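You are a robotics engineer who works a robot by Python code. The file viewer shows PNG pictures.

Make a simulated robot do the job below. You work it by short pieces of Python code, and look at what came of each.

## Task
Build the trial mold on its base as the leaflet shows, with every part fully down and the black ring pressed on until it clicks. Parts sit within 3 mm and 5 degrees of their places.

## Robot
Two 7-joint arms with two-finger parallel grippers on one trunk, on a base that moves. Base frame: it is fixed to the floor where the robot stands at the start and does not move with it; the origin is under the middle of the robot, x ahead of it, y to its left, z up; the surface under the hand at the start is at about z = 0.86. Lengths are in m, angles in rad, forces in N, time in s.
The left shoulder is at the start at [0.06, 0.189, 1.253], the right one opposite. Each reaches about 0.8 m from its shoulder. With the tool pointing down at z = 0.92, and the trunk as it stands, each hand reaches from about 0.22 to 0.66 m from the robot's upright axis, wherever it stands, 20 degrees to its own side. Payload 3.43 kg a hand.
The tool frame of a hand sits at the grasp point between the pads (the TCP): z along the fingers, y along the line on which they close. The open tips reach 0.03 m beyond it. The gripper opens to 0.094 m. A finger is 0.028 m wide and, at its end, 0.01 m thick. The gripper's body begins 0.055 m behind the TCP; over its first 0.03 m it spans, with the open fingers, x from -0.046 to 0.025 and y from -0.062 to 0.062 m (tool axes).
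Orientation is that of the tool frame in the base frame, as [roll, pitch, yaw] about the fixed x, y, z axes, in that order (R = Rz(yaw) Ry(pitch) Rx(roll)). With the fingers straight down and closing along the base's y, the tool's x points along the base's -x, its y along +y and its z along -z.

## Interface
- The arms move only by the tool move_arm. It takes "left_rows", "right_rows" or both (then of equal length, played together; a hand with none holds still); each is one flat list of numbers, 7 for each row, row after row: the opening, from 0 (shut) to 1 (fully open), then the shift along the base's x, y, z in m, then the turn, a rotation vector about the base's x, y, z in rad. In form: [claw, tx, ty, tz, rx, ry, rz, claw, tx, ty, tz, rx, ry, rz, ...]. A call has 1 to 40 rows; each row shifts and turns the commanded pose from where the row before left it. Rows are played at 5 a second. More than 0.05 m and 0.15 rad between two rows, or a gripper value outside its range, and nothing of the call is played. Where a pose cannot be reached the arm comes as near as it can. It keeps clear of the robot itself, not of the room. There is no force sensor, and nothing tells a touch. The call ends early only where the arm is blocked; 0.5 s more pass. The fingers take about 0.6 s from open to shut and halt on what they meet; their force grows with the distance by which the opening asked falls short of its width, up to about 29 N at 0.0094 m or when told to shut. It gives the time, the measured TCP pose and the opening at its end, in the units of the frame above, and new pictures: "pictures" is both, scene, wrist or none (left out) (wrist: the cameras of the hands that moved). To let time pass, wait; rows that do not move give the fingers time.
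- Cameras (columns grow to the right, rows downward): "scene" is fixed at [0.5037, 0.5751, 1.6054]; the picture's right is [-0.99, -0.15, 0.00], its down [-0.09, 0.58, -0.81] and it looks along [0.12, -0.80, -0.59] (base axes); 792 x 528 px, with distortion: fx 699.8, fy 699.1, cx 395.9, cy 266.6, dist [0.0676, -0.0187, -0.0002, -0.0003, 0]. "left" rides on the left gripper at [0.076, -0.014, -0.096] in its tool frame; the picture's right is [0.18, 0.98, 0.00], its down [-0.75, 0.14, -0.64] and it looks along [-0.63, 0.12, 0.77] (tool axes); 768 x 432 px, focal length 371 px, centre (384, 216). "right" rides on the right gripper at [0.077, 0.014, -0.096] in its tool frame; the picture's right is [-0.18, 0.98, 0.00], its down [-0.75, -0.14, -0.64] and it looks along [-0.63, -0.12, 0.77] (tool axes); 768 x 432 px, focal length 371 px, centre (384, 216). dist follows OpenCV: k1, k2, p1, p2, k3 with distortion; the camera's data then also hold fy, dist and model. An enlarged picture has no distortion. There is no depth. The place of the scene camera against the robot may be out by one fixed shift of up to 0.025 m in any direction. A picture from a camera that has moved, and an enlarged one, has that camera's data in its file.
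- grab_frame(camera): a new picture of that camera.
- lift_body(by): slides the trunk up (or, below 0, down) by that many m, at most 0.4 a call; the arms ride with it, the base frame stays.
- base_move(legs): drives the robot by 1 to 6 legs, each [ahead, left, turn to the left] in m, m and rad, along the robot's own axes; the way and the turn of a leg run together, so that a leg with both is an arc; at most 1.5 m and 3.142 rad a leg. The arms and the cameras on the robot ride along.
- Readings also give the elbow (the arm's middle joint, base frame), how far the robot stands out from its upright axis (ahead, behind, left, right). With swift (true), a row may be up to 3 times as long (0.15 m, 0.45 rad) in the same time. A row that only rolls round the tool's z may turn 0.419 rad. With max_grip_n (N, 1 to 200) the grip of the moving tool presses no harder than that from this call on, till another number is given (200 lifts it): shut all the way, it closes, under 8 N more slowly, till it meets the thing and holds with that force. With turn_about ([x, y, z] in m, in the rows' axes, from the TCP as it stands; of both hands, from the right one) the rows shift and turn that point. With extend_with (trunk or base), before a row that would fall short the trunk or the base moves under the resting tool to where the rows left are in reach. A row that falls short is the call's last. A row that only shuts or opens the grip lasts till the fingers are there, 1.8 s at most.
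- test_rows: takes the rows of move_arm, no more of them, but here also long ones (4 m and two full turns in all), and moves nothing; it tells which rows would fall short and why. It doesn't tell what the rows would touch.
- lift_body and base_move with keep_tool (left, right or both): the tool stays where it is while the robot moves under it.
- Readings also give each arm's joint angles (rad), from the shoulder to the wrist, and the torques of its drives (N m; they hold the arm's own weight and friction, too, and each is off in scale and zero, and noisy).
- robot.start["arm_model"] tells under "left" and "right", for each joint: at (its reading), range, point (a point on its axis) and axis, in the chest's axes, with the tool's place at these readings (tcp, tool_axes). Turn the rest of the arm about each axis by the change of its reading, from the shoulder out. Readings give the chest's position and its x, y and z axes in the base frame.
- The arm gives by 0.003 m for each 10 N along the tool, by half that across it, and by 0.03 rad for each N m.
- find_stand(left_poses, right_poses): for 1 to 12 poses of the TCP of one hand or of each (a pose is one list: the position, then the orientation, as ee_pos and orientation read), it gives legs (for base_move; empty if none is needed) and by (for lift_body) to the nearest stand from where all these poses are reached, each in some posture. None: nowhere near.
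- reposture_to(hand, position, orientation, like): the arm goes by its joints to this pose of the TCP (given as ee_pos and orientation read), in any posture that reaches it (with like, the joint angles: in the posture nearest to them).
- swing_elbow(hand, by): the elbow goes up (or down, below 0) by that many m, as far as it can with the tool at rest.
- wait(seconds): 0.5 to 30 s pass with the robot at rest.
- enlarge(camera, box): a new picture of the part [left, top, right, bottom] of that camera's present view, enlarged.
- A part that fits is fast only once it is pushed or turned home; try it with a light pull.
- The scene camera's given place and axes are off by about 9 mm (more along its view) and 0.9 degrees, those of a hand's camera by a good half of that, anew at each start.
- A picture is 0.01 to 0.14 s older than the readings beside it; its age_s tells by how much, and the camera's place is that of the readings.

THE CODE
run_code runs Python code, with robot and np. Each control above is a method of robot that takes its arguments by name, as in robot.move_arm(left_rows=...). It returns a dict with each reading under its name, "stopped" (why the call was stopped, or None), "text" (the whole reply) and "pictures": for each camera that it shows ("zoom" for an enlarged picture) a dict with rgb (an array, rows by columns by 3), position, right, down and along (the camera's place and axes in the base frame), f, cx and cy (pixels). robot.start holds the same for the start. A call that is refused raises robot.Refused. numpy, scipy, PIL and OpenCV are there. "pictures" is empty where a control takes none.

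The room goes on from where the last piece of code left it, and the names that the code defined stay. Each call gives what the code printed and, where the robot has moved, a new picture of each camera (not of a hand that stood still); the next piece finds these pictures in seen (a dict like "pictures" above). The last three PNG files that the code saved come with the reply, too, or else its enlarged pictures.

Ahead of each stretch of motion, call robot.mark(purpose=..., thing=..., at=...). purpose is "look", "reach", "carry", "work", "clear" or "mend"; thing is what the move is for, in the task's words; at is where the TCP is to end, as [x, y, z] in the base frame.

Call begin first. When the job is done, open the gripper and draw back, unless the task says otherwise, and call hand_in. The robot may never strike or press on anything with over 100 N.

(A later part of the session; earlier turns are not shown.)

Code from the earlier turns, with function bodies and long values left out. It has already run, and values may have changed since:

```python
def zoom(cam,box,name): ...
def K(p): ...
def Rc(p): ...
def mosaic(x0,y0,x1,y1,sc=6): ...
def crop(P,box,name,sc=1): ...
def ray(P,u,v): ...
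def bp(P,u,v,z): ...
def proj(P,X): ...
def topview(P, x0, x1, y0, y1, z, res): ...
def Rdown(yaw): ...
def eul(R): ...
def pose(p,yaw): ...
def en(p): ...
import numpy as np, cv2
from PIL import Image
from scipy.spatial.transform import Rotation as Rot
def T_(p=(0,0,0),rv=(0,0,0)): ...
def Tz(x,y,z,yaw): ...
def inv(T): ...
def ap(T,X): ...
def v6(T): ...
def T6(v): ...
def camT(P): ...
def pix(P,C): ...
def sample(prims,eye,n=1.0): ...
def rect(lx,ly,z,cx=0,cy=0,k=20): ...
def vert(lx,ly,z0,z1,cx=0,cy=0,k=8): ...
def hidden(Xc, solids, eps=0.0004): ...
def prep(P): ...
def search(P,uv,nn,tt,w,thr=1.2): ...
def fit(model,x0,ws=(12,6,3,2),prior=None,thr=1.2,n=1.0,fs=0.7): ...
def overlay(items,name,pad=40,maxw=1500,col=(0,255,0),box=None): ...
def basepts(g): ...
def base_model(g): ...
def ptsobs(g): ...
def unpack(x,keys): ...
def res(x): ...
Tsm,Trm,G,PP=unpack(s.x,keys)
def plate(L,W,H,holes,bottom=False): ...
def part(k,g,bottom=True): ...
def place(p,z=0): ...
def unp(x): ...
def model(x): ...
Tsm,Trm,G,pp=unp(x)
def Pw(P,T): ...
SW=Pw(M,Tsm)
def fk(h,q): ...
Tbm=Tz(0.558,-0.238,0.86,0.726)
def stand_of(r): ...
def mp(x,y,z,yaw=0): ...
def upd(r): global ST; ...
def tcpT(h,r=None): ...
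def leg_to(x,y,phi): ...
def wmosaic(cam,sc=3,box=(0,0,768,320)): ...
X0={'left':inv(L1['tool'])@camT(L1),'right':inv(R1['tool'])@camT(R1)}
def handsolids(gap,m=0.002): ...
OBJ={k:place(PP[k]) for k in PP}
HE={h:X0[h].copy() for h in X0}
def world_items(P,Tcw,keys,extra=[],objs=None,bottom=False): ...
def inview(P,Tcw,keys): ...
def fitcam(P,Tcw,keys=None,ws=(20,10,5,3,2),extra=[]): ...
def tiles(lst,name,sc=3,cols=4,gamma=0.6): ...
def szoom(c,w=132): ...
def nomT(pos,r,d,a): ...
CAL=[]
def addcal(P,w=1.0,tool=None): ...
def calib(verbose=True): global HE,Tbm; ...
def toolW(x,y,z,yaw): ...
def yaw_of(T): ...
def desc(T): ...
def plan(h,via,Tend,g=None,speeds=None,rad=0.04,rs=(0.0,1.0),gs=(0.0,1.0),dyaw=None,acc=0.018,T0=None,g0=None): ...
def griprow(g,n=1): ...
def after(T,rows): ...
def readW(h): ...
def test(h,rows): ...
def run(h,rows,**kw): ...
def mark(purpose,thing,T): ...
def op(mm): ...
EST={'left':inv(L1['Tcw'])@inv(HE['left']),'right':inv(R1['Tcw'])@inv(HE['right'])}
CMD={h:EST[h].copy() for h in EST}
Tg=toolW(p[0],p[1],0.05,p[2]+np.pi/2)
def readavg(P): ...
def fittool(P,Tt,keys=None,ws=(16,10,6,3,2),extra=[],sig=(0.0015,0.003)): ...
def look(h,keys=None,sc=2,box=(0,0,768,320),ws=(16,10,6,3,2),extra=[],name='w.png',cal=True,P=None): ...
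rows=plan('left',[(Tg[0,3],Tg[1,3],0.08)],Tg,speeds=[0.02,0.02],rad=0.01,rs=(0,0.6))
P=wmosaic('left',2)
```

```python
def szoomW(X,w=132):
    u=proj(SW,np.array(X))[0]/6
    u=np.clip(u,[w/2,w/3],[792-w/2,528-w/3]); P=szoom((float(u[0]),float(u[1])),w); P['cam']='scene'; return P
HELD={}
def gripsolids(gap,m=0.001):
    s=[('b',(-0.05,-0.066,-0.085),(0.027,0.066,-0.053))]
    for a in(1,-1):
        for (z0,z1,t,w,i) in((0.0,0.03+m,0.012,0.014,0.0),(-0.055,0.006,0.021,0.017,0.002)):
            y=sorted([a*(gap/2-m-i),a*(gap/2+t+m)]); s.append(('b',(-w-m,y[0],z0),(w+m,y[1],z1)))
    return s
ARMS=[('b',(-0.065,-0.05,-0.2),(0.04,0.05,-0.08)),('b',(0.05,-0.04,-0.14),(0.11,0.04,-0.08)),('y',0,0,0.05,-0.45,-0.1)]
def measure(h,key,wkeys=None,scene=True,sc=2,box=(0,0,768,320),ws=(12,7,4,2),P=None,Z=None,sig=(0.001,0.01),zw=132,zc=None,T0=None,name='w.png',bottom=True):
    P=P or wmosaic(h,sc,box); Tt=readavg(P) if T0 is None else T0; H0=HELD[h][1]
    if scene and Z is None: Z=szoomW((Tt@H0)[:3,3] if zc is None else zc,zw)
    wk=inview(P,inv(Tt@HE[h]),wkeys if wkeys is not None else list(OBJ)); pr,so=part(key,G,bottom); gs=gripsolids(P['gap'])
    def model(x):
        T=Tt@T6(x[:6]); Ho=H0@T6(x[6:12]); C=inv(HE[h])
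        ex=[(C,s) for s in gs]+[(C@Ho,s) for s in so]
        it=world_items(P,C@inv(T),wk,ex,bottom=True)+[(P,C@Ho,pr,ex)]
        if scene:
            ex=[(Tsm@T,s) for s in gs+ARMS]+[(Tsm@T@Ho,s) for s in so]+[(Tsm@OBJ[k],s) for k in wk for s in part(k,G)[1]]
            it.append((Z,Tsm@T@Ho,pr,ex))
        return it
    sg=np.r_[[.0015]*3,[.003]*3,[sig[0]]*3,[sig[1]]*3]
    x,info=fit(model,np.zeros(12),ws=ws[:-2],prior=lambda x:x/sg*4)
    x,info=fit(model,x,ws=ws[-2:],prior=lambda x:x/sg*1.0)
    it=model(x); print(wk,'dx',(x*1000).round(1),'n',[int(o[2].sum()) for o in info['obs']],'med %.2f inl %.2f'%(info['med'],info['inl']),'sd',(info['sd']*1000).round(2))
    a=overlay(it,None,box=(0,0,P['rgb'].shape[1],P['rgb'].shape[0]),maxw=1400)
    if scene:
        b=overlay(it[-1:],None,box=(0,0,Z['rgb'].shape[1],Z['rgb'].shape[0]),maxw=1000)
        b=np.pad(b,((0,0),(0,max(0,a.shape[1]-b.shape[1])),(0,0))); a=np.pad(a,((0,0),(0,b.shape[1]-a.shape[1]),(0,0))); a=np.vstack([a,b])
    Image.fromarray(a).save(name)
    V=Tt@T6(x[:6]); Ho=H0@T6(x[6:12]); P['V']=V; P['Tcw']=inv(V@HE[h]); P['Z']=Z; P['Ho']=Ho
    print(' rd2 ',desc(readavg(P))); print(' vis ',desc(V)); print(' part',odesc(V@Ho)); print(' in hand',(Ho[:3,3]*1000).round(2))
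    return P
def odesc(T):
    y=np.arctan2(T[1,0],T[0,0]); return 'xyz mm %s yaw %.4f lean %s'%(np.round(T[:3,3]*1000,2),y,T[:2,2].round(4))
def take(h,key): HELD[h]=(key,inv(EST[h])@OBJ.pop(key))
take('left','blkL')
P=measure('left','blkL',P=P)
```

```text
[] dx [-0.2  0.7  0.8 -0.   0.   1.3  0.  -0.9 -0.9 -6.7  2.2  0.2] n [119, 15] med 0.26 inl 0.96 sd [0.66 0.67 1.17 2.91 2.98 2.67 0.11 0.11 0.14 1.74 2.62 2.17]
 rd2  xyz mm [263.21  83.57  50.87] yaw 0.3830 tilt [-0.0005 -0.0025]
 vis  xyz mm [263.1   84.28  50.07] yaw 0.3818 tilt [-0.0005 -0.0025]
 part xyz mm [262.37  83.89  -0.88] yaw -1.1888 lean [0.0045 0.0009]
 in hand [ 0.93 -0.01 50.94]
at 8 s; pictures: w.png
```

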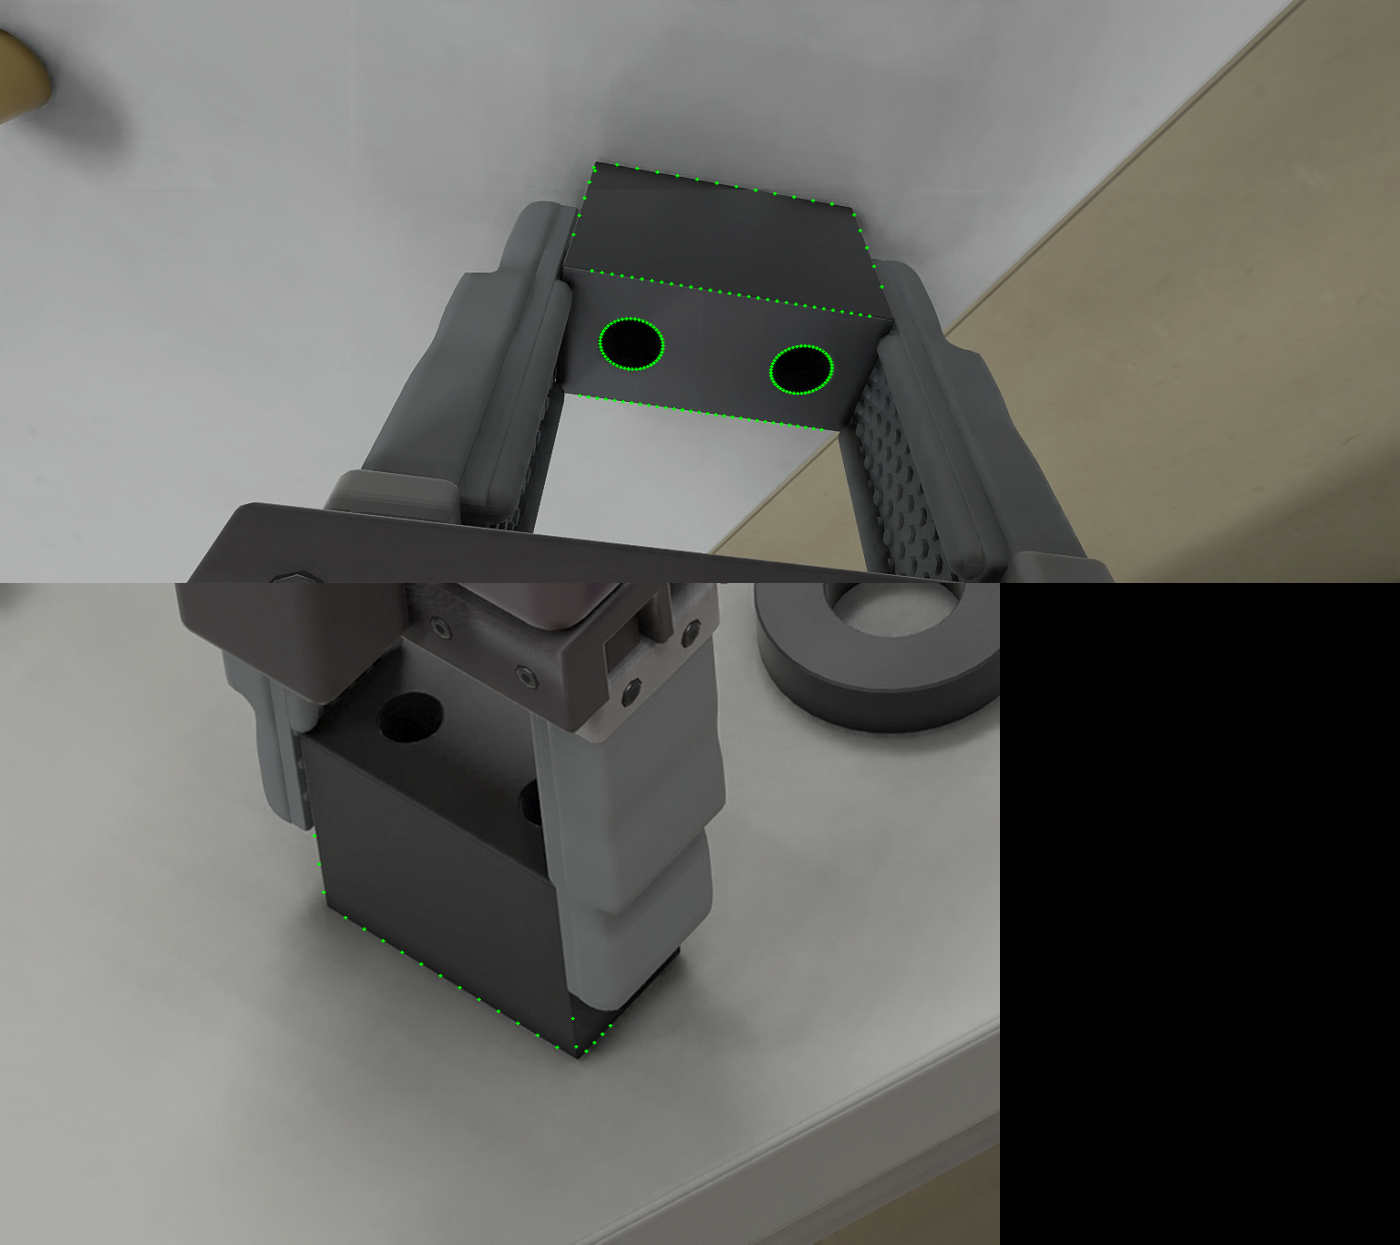

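```python
ARMS=[('b',(-0.05,-0.03,-0.13),(-0.02,0.03,-0.07)),('b',(0.06,-0.03,-0.13),(0.10,0.03,-0.085)),('y',0,0,0.04,-0.45,-0.085)]
HELD['left']=('blkL',P['Ho'])
def tool_for(h,Tobj): return Tobj@inv(HELD[h][1])
goal=lambda z:Tz(0.074,0,z,-np.pi/2)
Th=tool_for('left',goal(0.117)); print(desc(Th))
e=EST['left'][:3,3]
rows=plan('left',[(e[0],e[1],0.15),(0.10,0.012,0.195)],Th,rad=[0.07,0.04],rs=(0.15,0.9),speeds=[0.04,0.045,0.025]); print(test('left',rows))
mark('carry','black spacer block',tool_for('left',goal(0.018)))
run('left',rows)
P=measure('left','blkL',zc=(0.074,0,0.11))
```

```text
xyz mm [ 74.59   0.13 167.95] yaw -0.0002 tilt [-0.0022 -0.0067]
every row is in reach
t 10.8 rows 10 gap 57.8 q [-0.372, 0.291, 0.546, 2.032, -0.01, 0.264, 1.374] chest z 1.2532
 est  xyz mm [ 74.59   0.13 167.95] yaw -0.0002 tilt [-0.0022 -0.0067]
 read xyz mm [ 73.62  -3.21 168.11] yaw 0.0037 tilt [-0.0046 -0.006 ]
['buL2', 'ring', 'base'] dx [-1.1  1.  -0.8  3.9 -1.7  2.7  0.1 -0.1  0.2  0.  -0.9  1.2] n [3, 0, 158, 119, 39] med 0.33 inl 0.97 sd [0.12 0.14 0.21 1.12 1.04 1.14 0.1  0.11 0.14 1.72 2.36 1.98]
 rd2  xyz mm [ 72.91  -3.04 168.53] yaw 0.0035 tilt [-0.005  -0.0055]
 vis  xyz mm [ 74.04  -1.99 169.31] yaw 0.0008 tilt [-0.0089 -0.0072]
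 part xyz mm [ 73.34  -2.54 118.56] yaw -1.5687 lean [-0.0005  0.0075]
 in hand [ 1.07 -0.1  50.74]
at 11 s; pictures: scene, left, w.png
```

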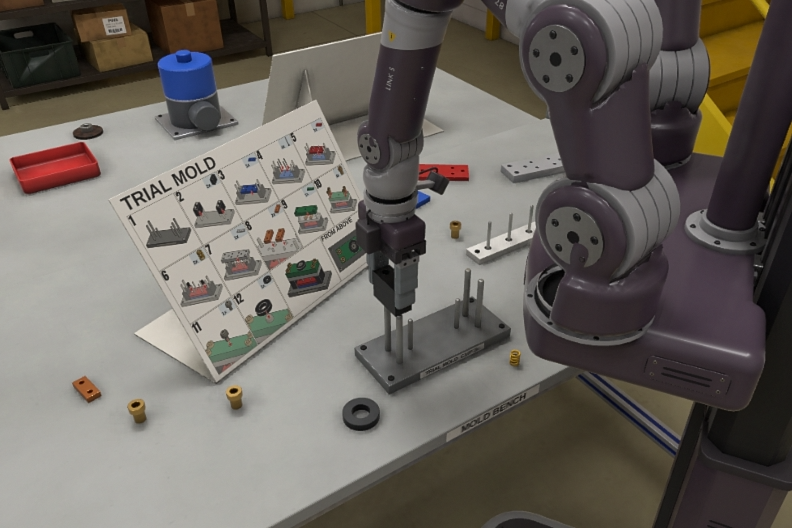

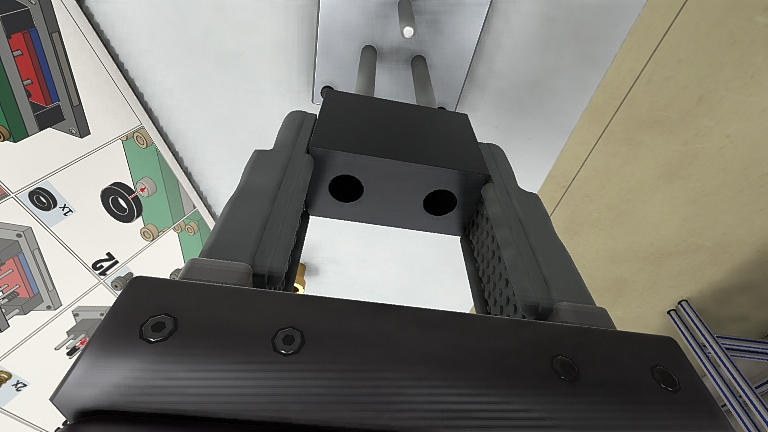

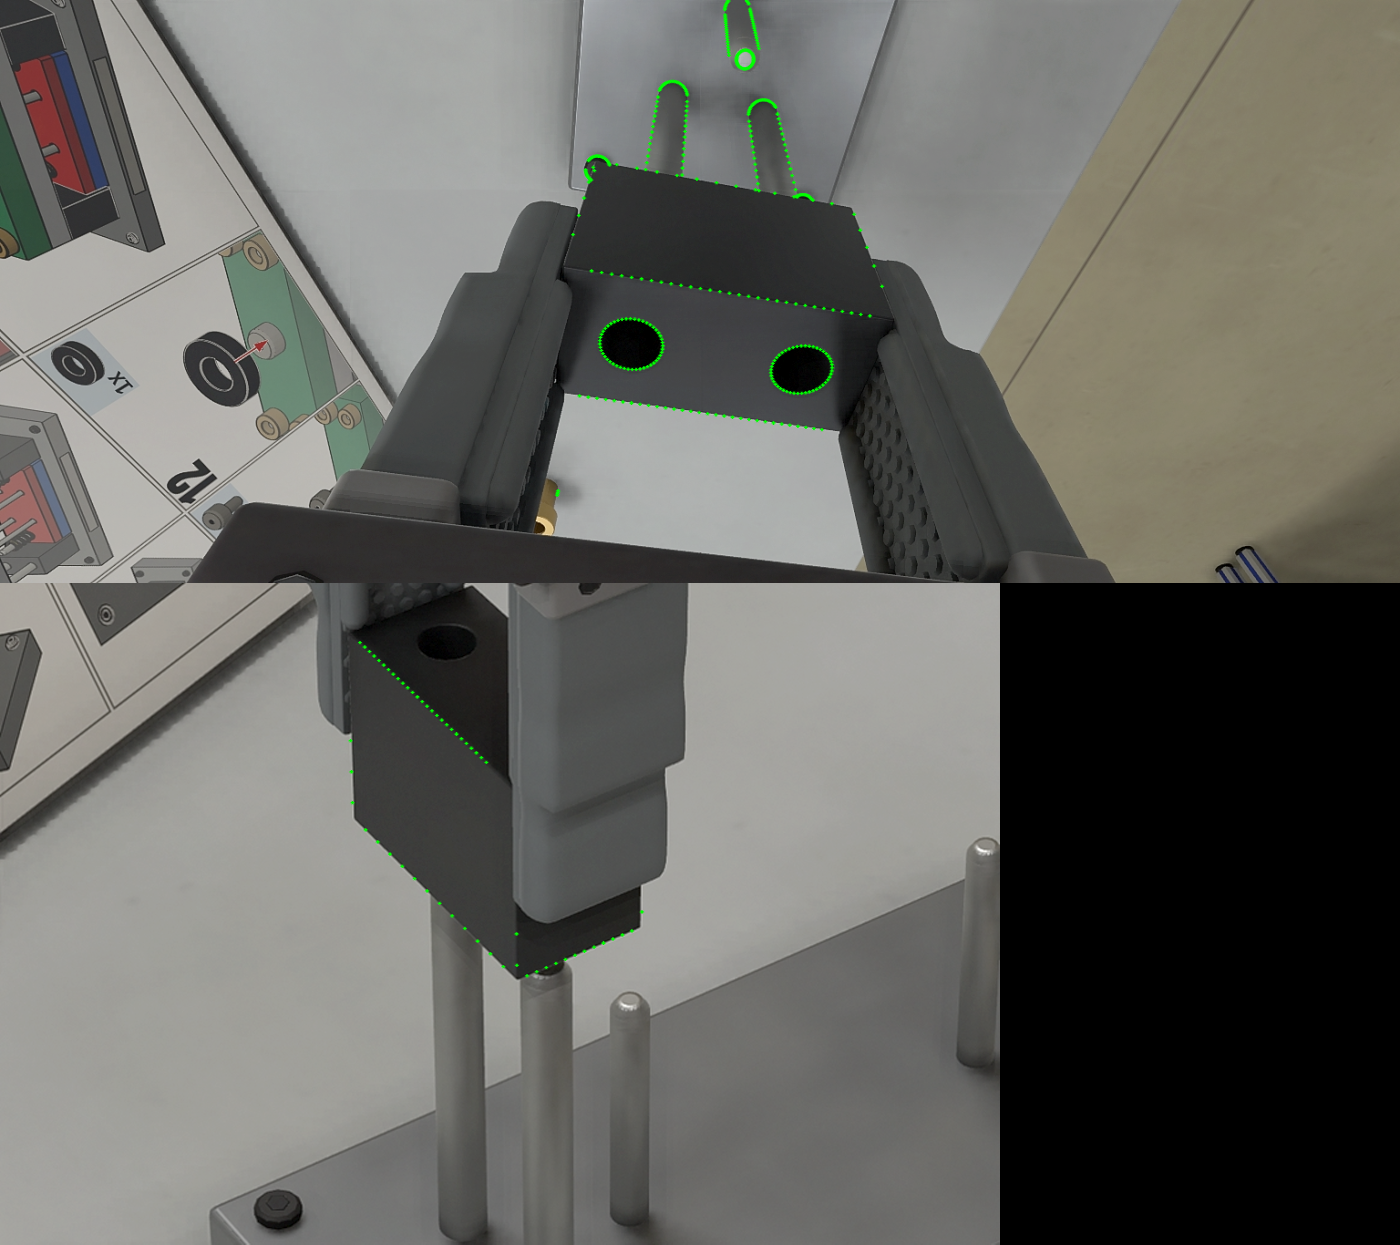

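```python
def accept(h,P):
    EST[h]=P['V'].copy()
    if 'Ho' in P: HELD[h]=(HELD[h][0],P['Ho'])
accept('left',P); addcal(P)
print('cmd',desc(CMD['left']))
Th=tool_for('left',goal(0.1115))
run('left',plan('left',[],Th,speeds=[0.006]))
P=measure('left','blkL',zc=(0.074,0,0.11)); print('cmd',desc(CMD['left']))
```

```text
cmd xyz mm [ 74.96  -3.56 165.69] yaw -0.0009 tilt [-0.0075 -0.0065]
t 11.8 rows 2 gap 57.8 q [-0.368, 0.314, 0.562, 2.025, -0.03, 0.241, 1.381] chest z 1.2532
 est  xyz mm [ 74.73   0.17 162.25] yaw -0.0014 tilt [-0.0013 -0.0067]
 read xyz mm [ 75.63  -0.04 159.11] yaw -0.0043 tilt [ 0.0036 -0.006 ]
['buL2', 'ring', 'base'] dx [ 0.1  0.6 -1.2  4.1  0.   3.2  0.1  0.   0.   0.8 -1.8 -1.9] n [0, 0, 151, 119, 39] med 0.32 inl 0.95 sd [0.11 0.13 0.2  1.15 1.06 1.36 0.1  0.1  0.14 1.66 2.28 1.99]
 rd2  xyz mm [ 75.29   0.42 159.17] yaw -0.0047 tilt [ 0.0036 -0.0077]
 vis  xyz mm [ 75.22   0.98 160.33] yaw -0.0078 tilt [-0.0005 -0.0077]
 part xyz mm [ 74.58   0.75 109.61] yaw -1.5791 lean [-0.0018  0.001 ]
 in hand [ 1.04 -0.21 50.71]
cmd xyz mm [ 75.65  -1.4  158.62] yaw -0.0031 tilt [ 0.0001 -0.006 ]
at 12 s; pictures: scene, left, w.png
```

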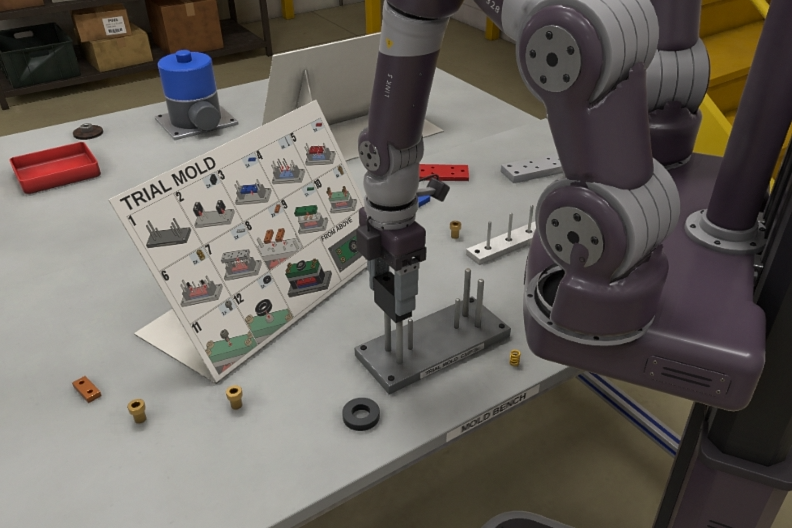

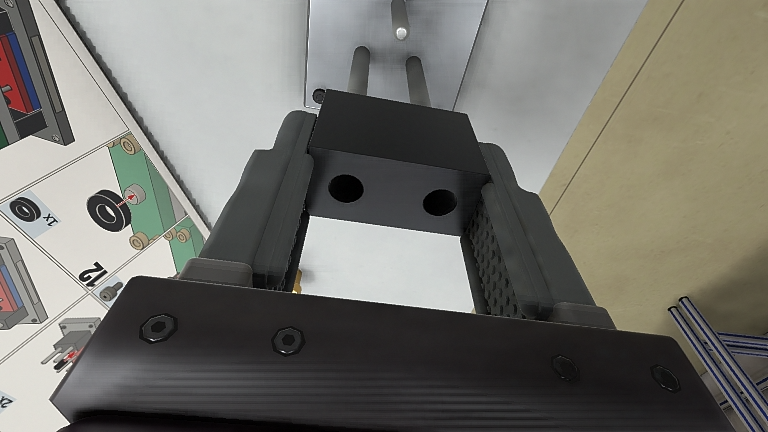

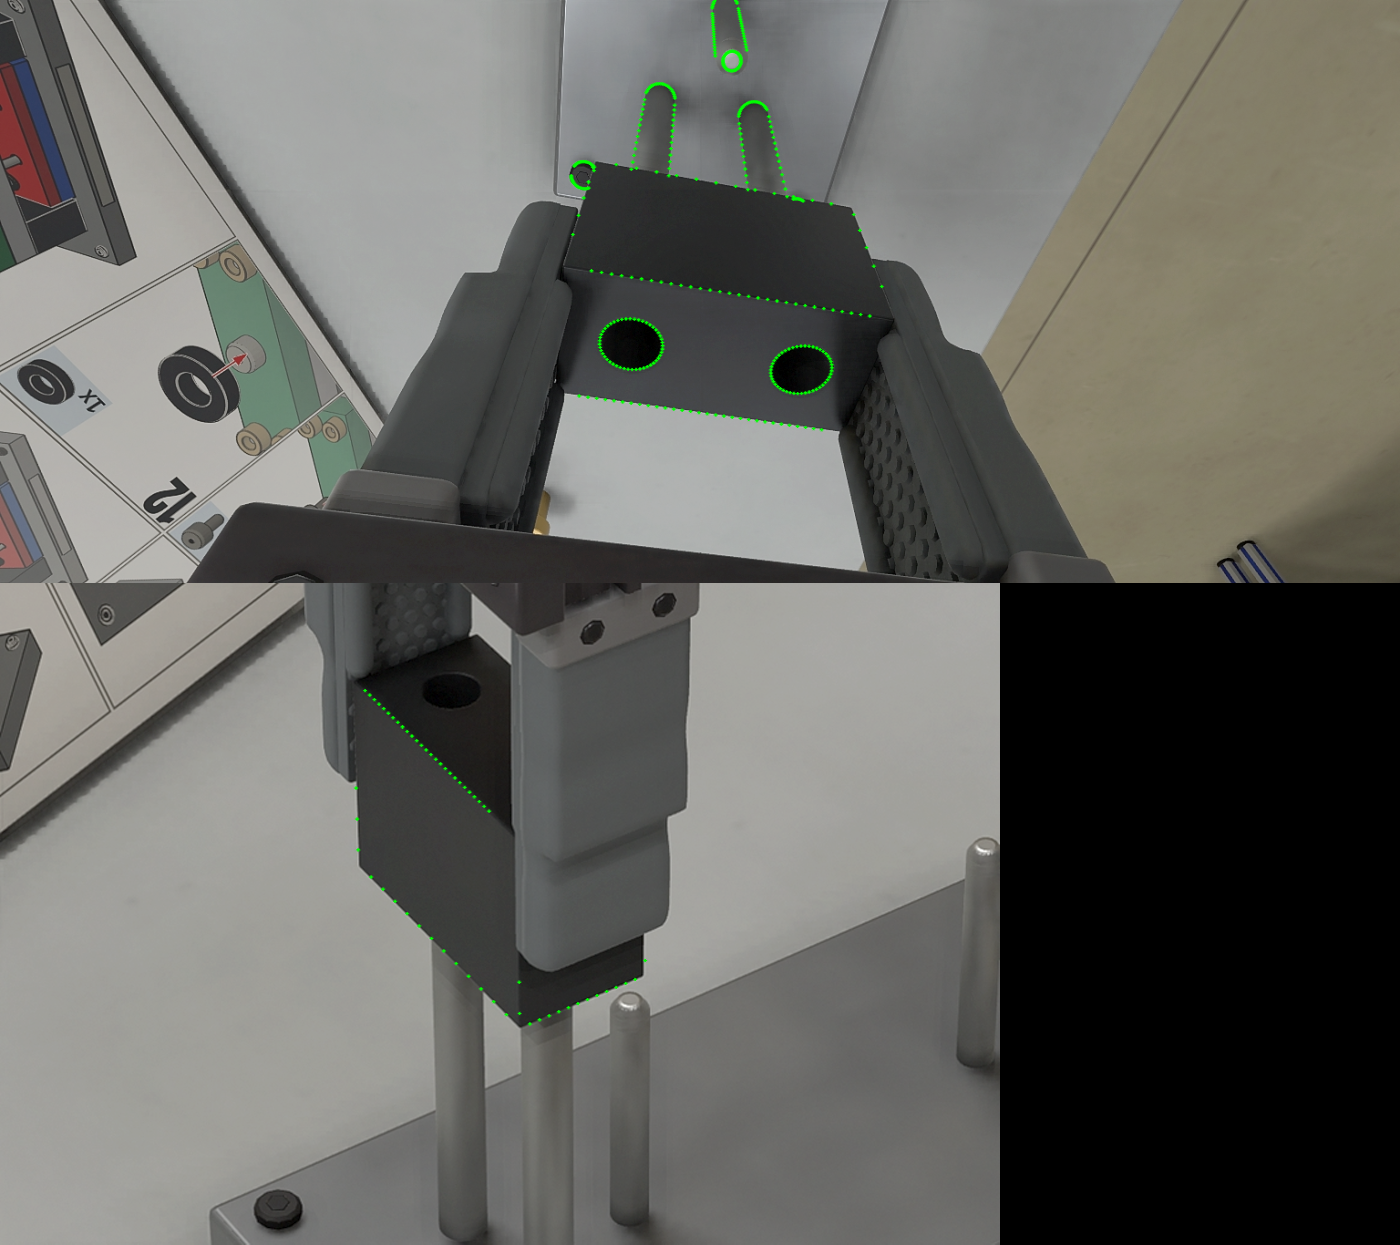

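```python
accept('left',P); addcal(P)
def partial(h,Tgoal,k=0.7):
    # aim: full correction in z, a share k of the lateral/angular one
    T=EST[h].copy(); d=Tgoal[:3,3]-T[:3,3]; T[:3,3]+=d*[k,k,1]
    T[:3,:3]=Rot.from_rotvec(k*Rot.from_matrix(Tgoal[:3,:3]@T[:3,:3].T).as_rotvec()).as_matrix()@T[:3,:3]; return T
Th=partial('left',tool_for('left',goal(0.099)))
run('left',plan('left',[],Th,speeds=[0.004]))
P=measure('left','blkL',zc=(0.074,0,0.10)); print('cmd',desc(CMD['left']))
```

```text
t 13.1 rows 3 gap 57.8 q [-0.367, 0.339, 0.578, 2.012, -0.026, 0.211, 1.388] chest z 1.2532
 est  xyz mm [ 74.88   0.42 149.72] yaw -0.0020 tilt [ 0.0002 -0.0064]
 read xyz mm [ 74.38   0.66 149.21] yaw 0.0047 tilt [ 0.0026 -0.008 ]
['buL2', 'ring', 'base'] dx [-0.5  0.  -0.8  5.9 -0.4  2.4 -0.1 -0.1  0.2  1.1  2.   1.5] n [0, 0, 149, 119, 39] med 0.31 inl 0.97 sd [0.11 0.12 0.21 1.1  1.05 1.32 0.11 0.11 0.14 1.79 2.48 2.01]
 rd2  xyz mm [ 74.8    0.94 149.08] yaw 0.0053 tilt [ 0.0025 -0.0064]
 vis  xyz mm [ 75.26   0.98 149.92] yaw 0.0029 tilt [-0.0034 -0.0068]
 part xyz mm [74.46  0.66 99.4 ] yaw -1.5669 lean [-0.002   0.0019]
 in hand [ 1.14 -0.15 50.51]
cmd xyz mm [ 75.31  -1.96 148.01] yaw 0.0027 tilt [ 0.0008 -0.0048]
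at 13 s; pictures: scene, left, w.png
```

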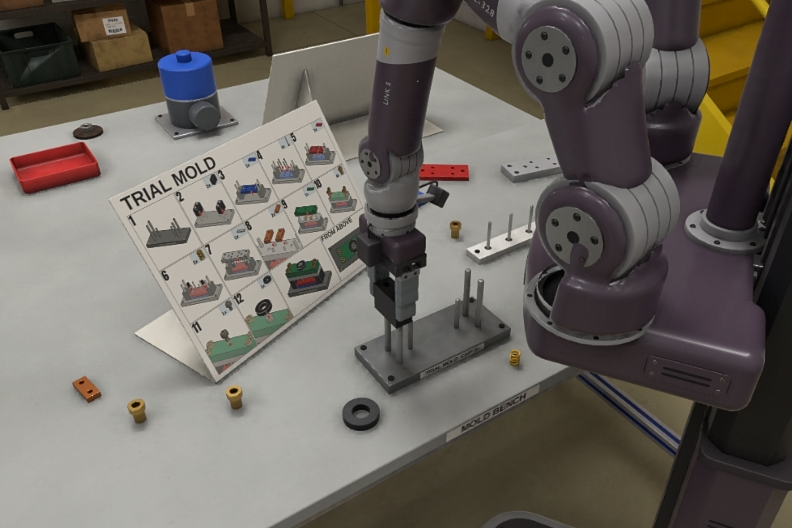

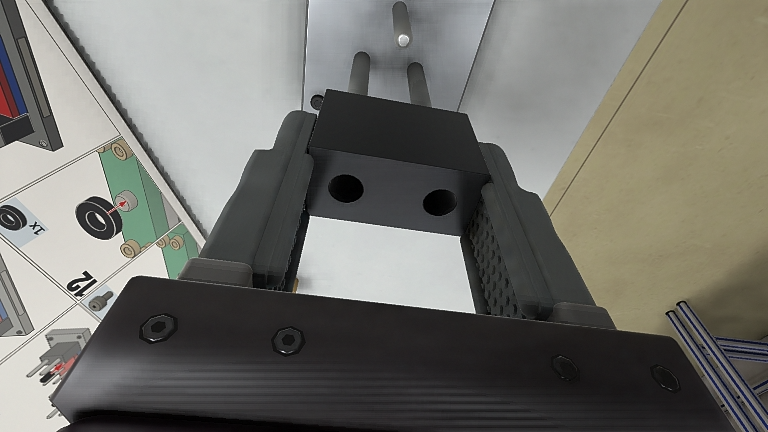

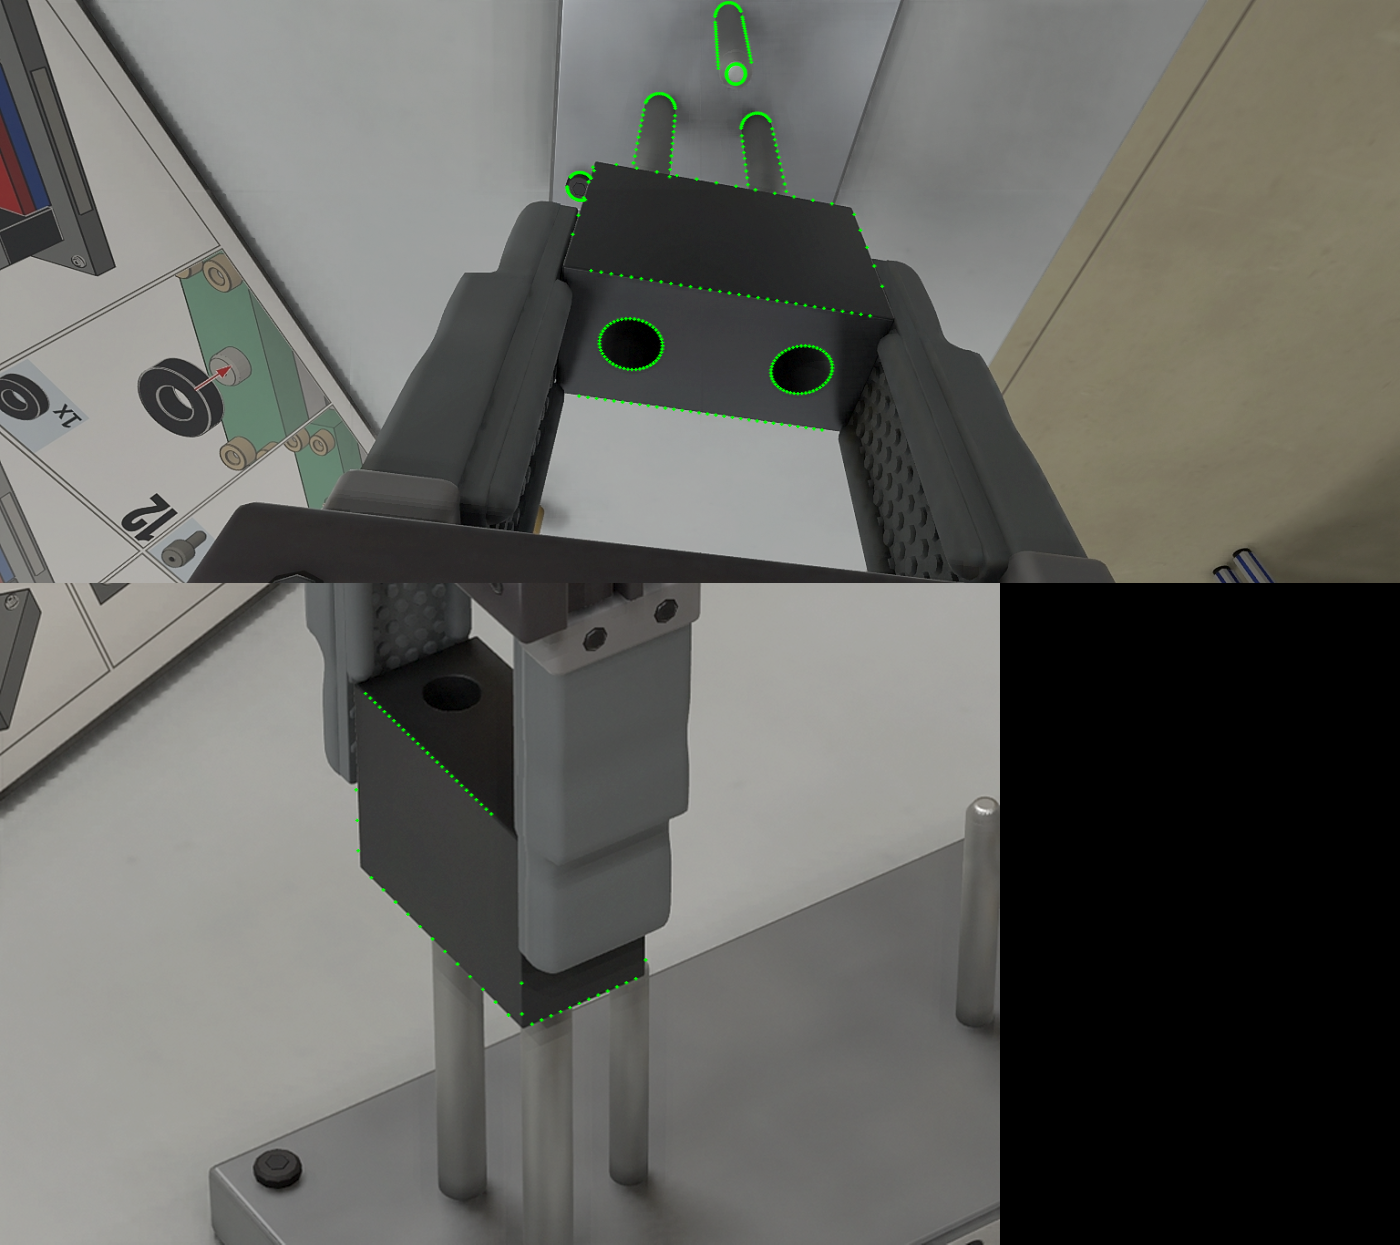

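```python
accept('left',P)
Th=partial('left',tool_for('left',goal(0.0175)),0.8)
run('left',plan('left',[],Th,speeds=[0.012],acc=0.005))
P=measure('left','blkL',zc=(0.074,0,0.05)); print('cmd',desc(CMD['left']))
```

```text
t 15.3 rows 9 gap 57.8 q [-0.372, 0.552, 0.717, 1.829, -0.133, 0.045, 1.497] chest z 1.2525
 est  xyz mm [74.97  0.38 68.02] yaw -0.0003 tilt [-0.0019 -0.0052]
 read xyz mm [74.66 -0.38 67.81] yaw 0.0047 tilt [ 0.0026 -0.007 ]
['ring', 'base'] dx [-0.7  0.5  0.   3.  -2.9  3.8  0.1 -0.5  0.3 -5.1 -4.6  2.4] n [22, 90, 97, 23] med 0.39 inl 0.84 sd [0.08 0.03 0.17 0.8  1.02 0.64 0.13 0.14 0.14 2.62 2.98 2.49]
 rd2  xyz mm [73.86  0.22 68.04] yaw 0.0046 tilt [ 0.0028 -0.0067]
 vis  xyz mm [74.54  0.73 68.05] yaw 0.0008 tilt [-0.0002 -0.0096]
 part xyz mm [73.36  0.42 17.87] yaw -1.5666 lean [0.0003 0.0033]
 in hand [ 1.66 -0.3  50.17]
cmd xyz mm [75.03 -2.56 66.11] yaw -0.0004 tilt [ 0.0023 -0.0032]
at 15 s; pictures: scene, left, w.png
```

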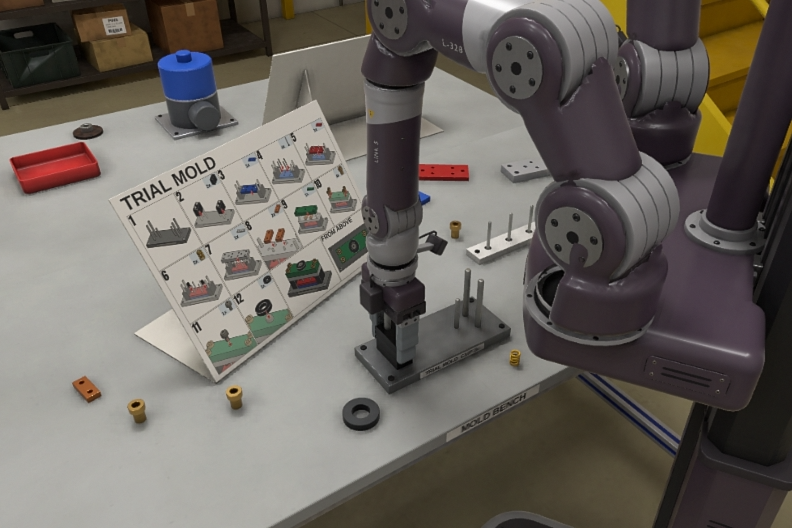

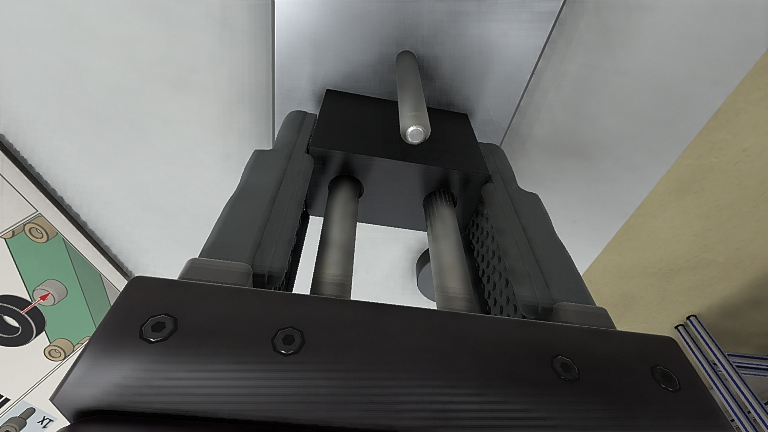

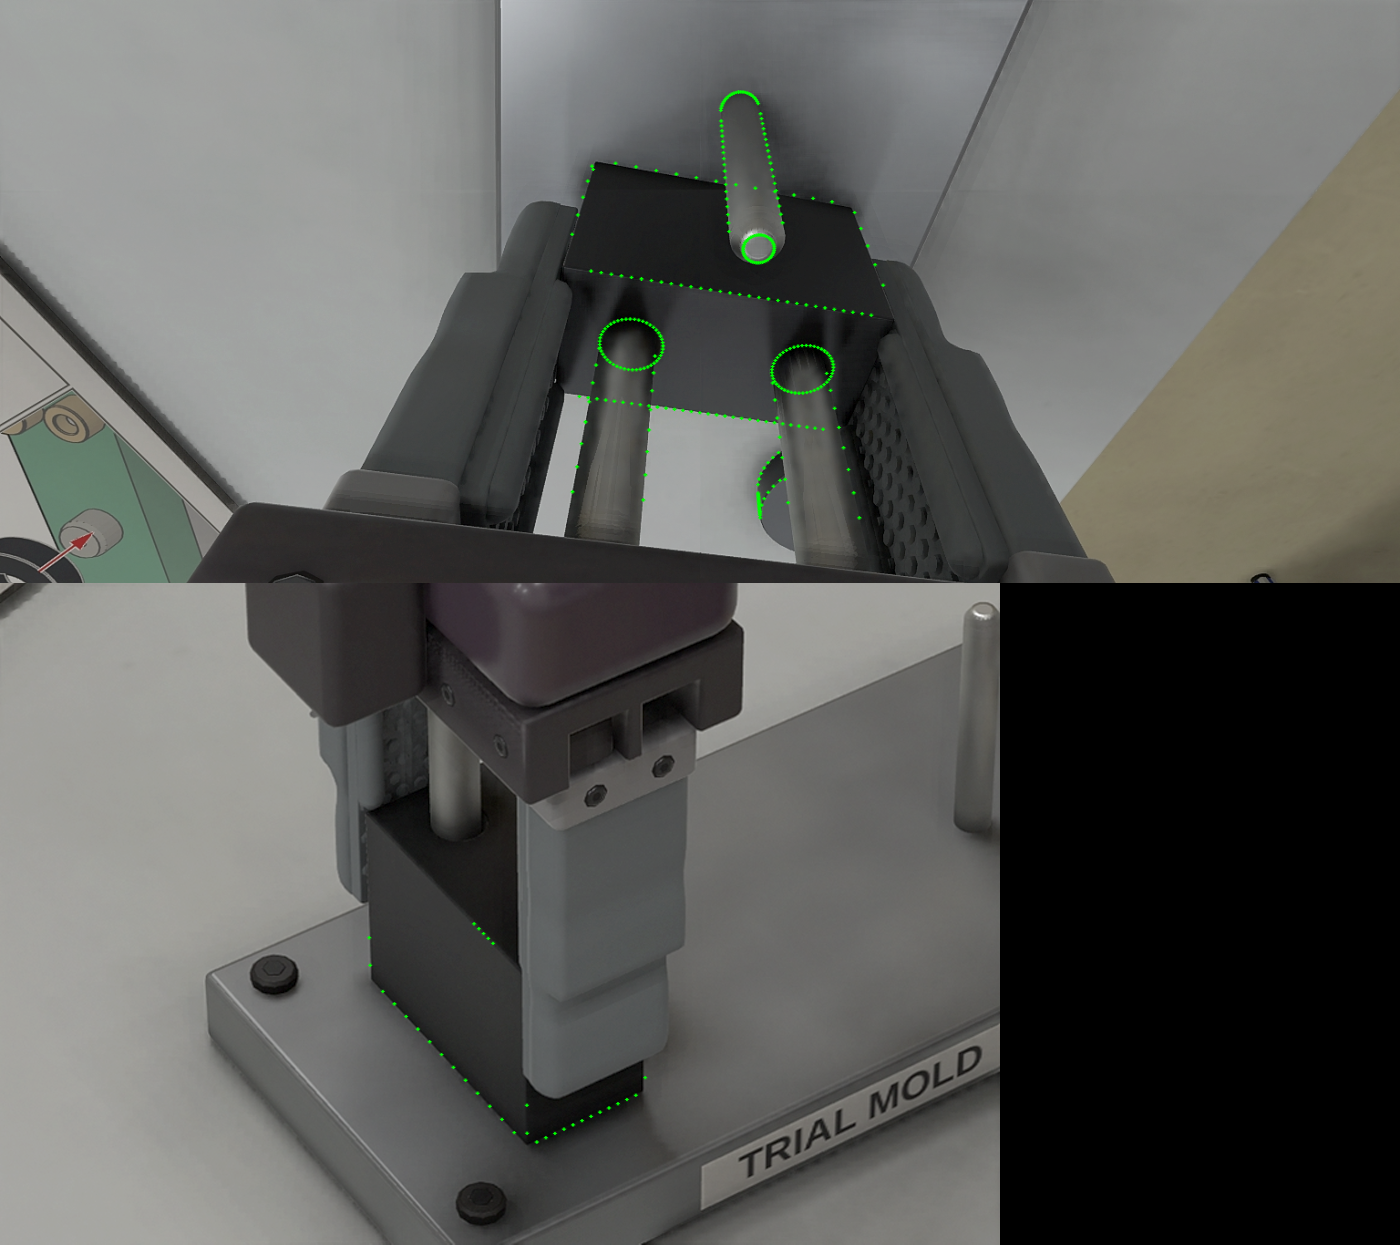

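```python
accept('left',P)
OBJ['blkL']=goal(0.018); HELD.pop('left')
e=EST['left'][:3,3]; Tp=toolW(0.33,0.07,0.19,0.22)
rows=np.vstack([griprow(op(72)),plan('left',[(e[0],e[1],0.19)],Tp,rad=0.04,rs=(0.3,1),g0=op(72),speeds=[0.035,0.045])])
print(test('left',rows)); mark('clear','black spacer block',Tp); run('left',rows)
p=PP['blkR']; Tg=toolW(p[0],p[1],0.052,p[2]+np.pi/2); Th=Tg.copy(); Th[2,3]=0.095
rows=plan('right',[(p[0],p[1],0.17)],Th,g=op(78),rad=0.07,rs=(0,0.9)); print(test('right',rows))
mark('reach','black spacer block',Tg); run('right',rows)
P=look('right'); print('cmd',desc(CMD['right']))
```

```text
every row is in reach
t 19.0 rows 12 gap 71.7 q [0.398, 0.471, 0.422, 1.712, 0.009, 0.546, 0.805] chest z 1.2528
 est  xyz mm [330.  70. 190.] yaw 0.2200 tilt [ 0. -0.]
 read xyz mm [331.4   70.64 186.21] yaw 0.2207 tilt [0.0019 0.0127]
every row is in reach
t 21.3 rows 8 gap 78.4 q [1.48, 0.387, 0.756, 1.981, -0.045, 0.024, -1.471] chest z 1.2499
 est  xyz mm [-502.18  -82.77   95.  ] yaw -0.9516 tilt [0. 0.]
 read xyz mm [-504.32  -82.3    96.71] yaw -0.9515 tilt [ 0.0051 -0.002 ]
['gray', 'green', 'blkR', 'orR', 'rack', 'buR2'] dx [ 0.7 -0.  -0.  -1.7  0.5  0.1] n 512 med 0.39 inl 0.96 sd [0.05 0.04 0.04 0.28 0.67 0.22]
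 rd2  xyz mm [-503.75  -82.08   96.11] yaw -0.9528 tilt [ 0.0061 -0.0023]
 vis  xyz mm [-504.17  -81.56   96.13] yaw -0.9529 tilt [ 0.0075 -0.0034]
cmd xyz mm [-502.18  -82.77   95.  ] yaw -0.9516 tilt [0. 0.]
at 21 s; pictures: scene, right, left, w.png
```

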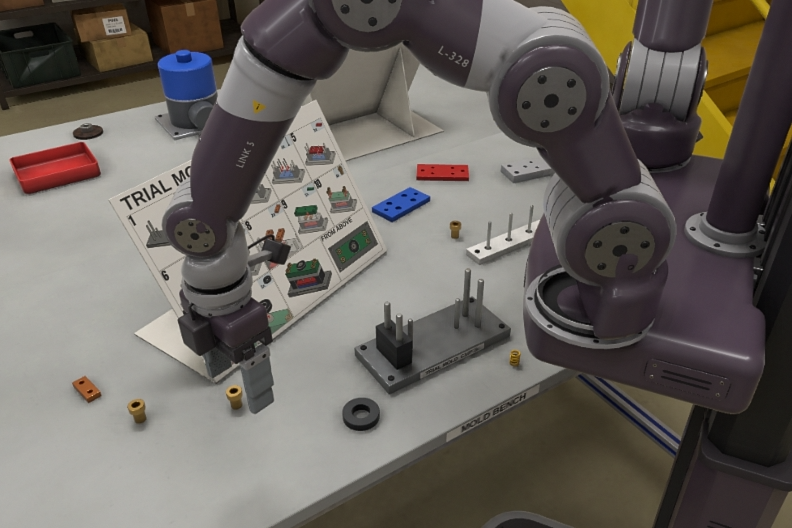

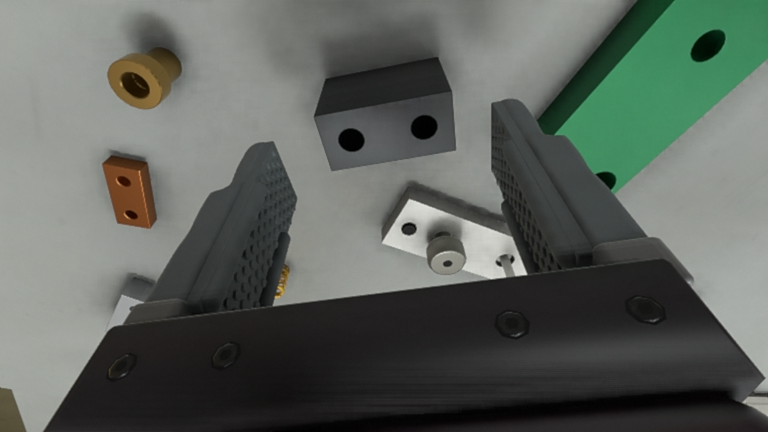

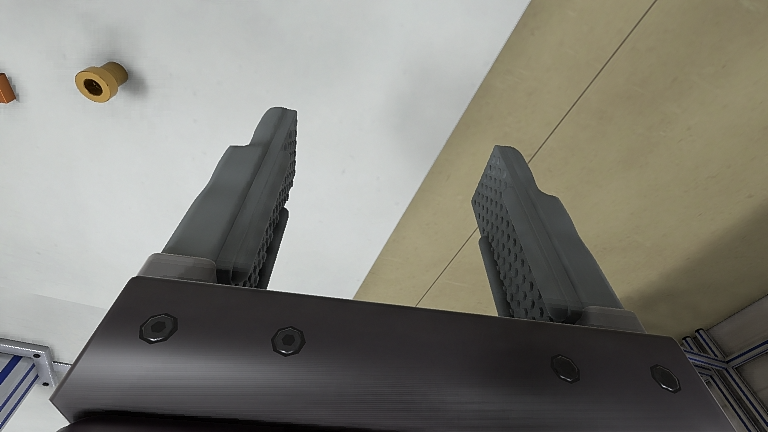

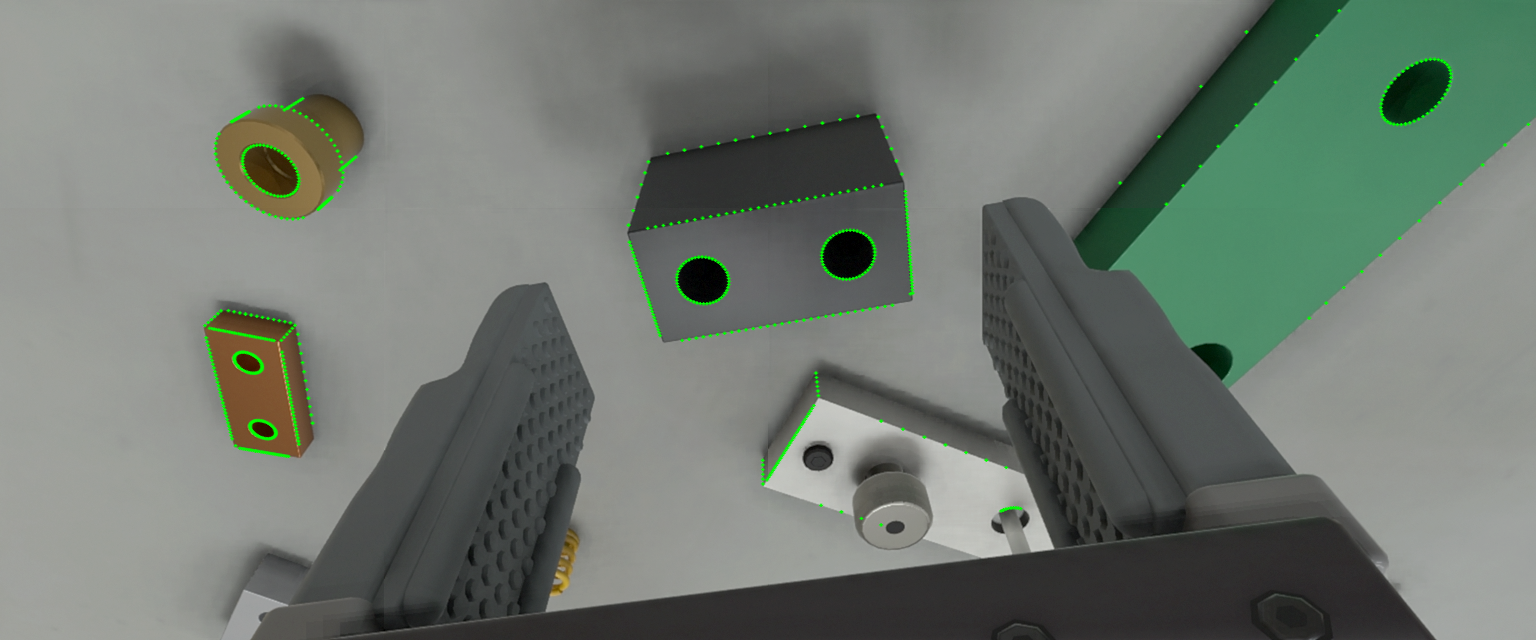

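```python
calib(False); EST['left']=readW('left')
accept('right',P)
rows=plan('right',[(Tg[0,3],Tg[1,3],0.08)],partial('right',Tg,0.8),speeds=[0.02,0.02],rad=0.01,rs=(0,0.6))
run('right',np.vstack([rows,griprow(0)]))
take('right','blkR')
P=measure('right','blkR',scene=False,name='a.png',sig=(0.002,0.01)); HELD['right']=('blkR',P['Ho'])
goal=lambda z:Tz(-0.074,0,z,-np.pi/2)
Th=tool_for('right',goal(0.117)); print(desc(Th))
e=EST['right'][:3,3]
rows=plan('right',[(e[0],e[1],0.15),(-0.3,-0.2,0.18),(-0.085,-0.02,0.195)],Th,rad=[0.06,0.12,0.04],rs=(0.15,0.9),speeds=[0.04,0.045,0.045,0.02]); print(test('right',rows))
```

```text
t 24.1 rows 5 gap 57.8 q [1.471, 0.55, 0.799, 1.881, 0.003, -0.091, -1.511] chest z 1.2524
 est  xyz mm [-502.57  -82.53   52.  ] yaw -0.9519 tilt [ 0.0015 -0.0007]
 read xyz mm [-501.79  -83.23   52.  ] yaw -0.9518 tilt [0.0019 0.0008]
['green', 'orR', 'rack', 'buR2'] dx [ 0.6 -0.4 -0.4 -0.3  1.6 -0.5  0.3 -0.4 -0.4 -4.7 -2.4 -1.9] n [29, 160, 11, 102, 116] med 0.50 inl 0.95 sd [0.06 0.09 0.04 0.51 0.96 0.39 0.16 0.15 0.18 2.26 3.88 3.18]
 rd2  xyz mm [-501.34  -82.81   52.06] yaw -0.9526 tilt [0.0013 0.0012]
 vis  xyz mm [-501.98  -82.58   52.41] yaw -0.9521 tilt [0.0027 0.0019]
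 part xyz mm [-502.22  -82.61    0.  ] yaw -2.5245 lean [ 0.0072 -0.0036]
 in hand [-0.05 -0.22 52.41]
xyz mm [-74.25   0.02 169.41] yaw 0.0017 tilt [ 0.0038 -0.0038]
every row is in reach
at 24 s; pictures: scene, right, a.png
```

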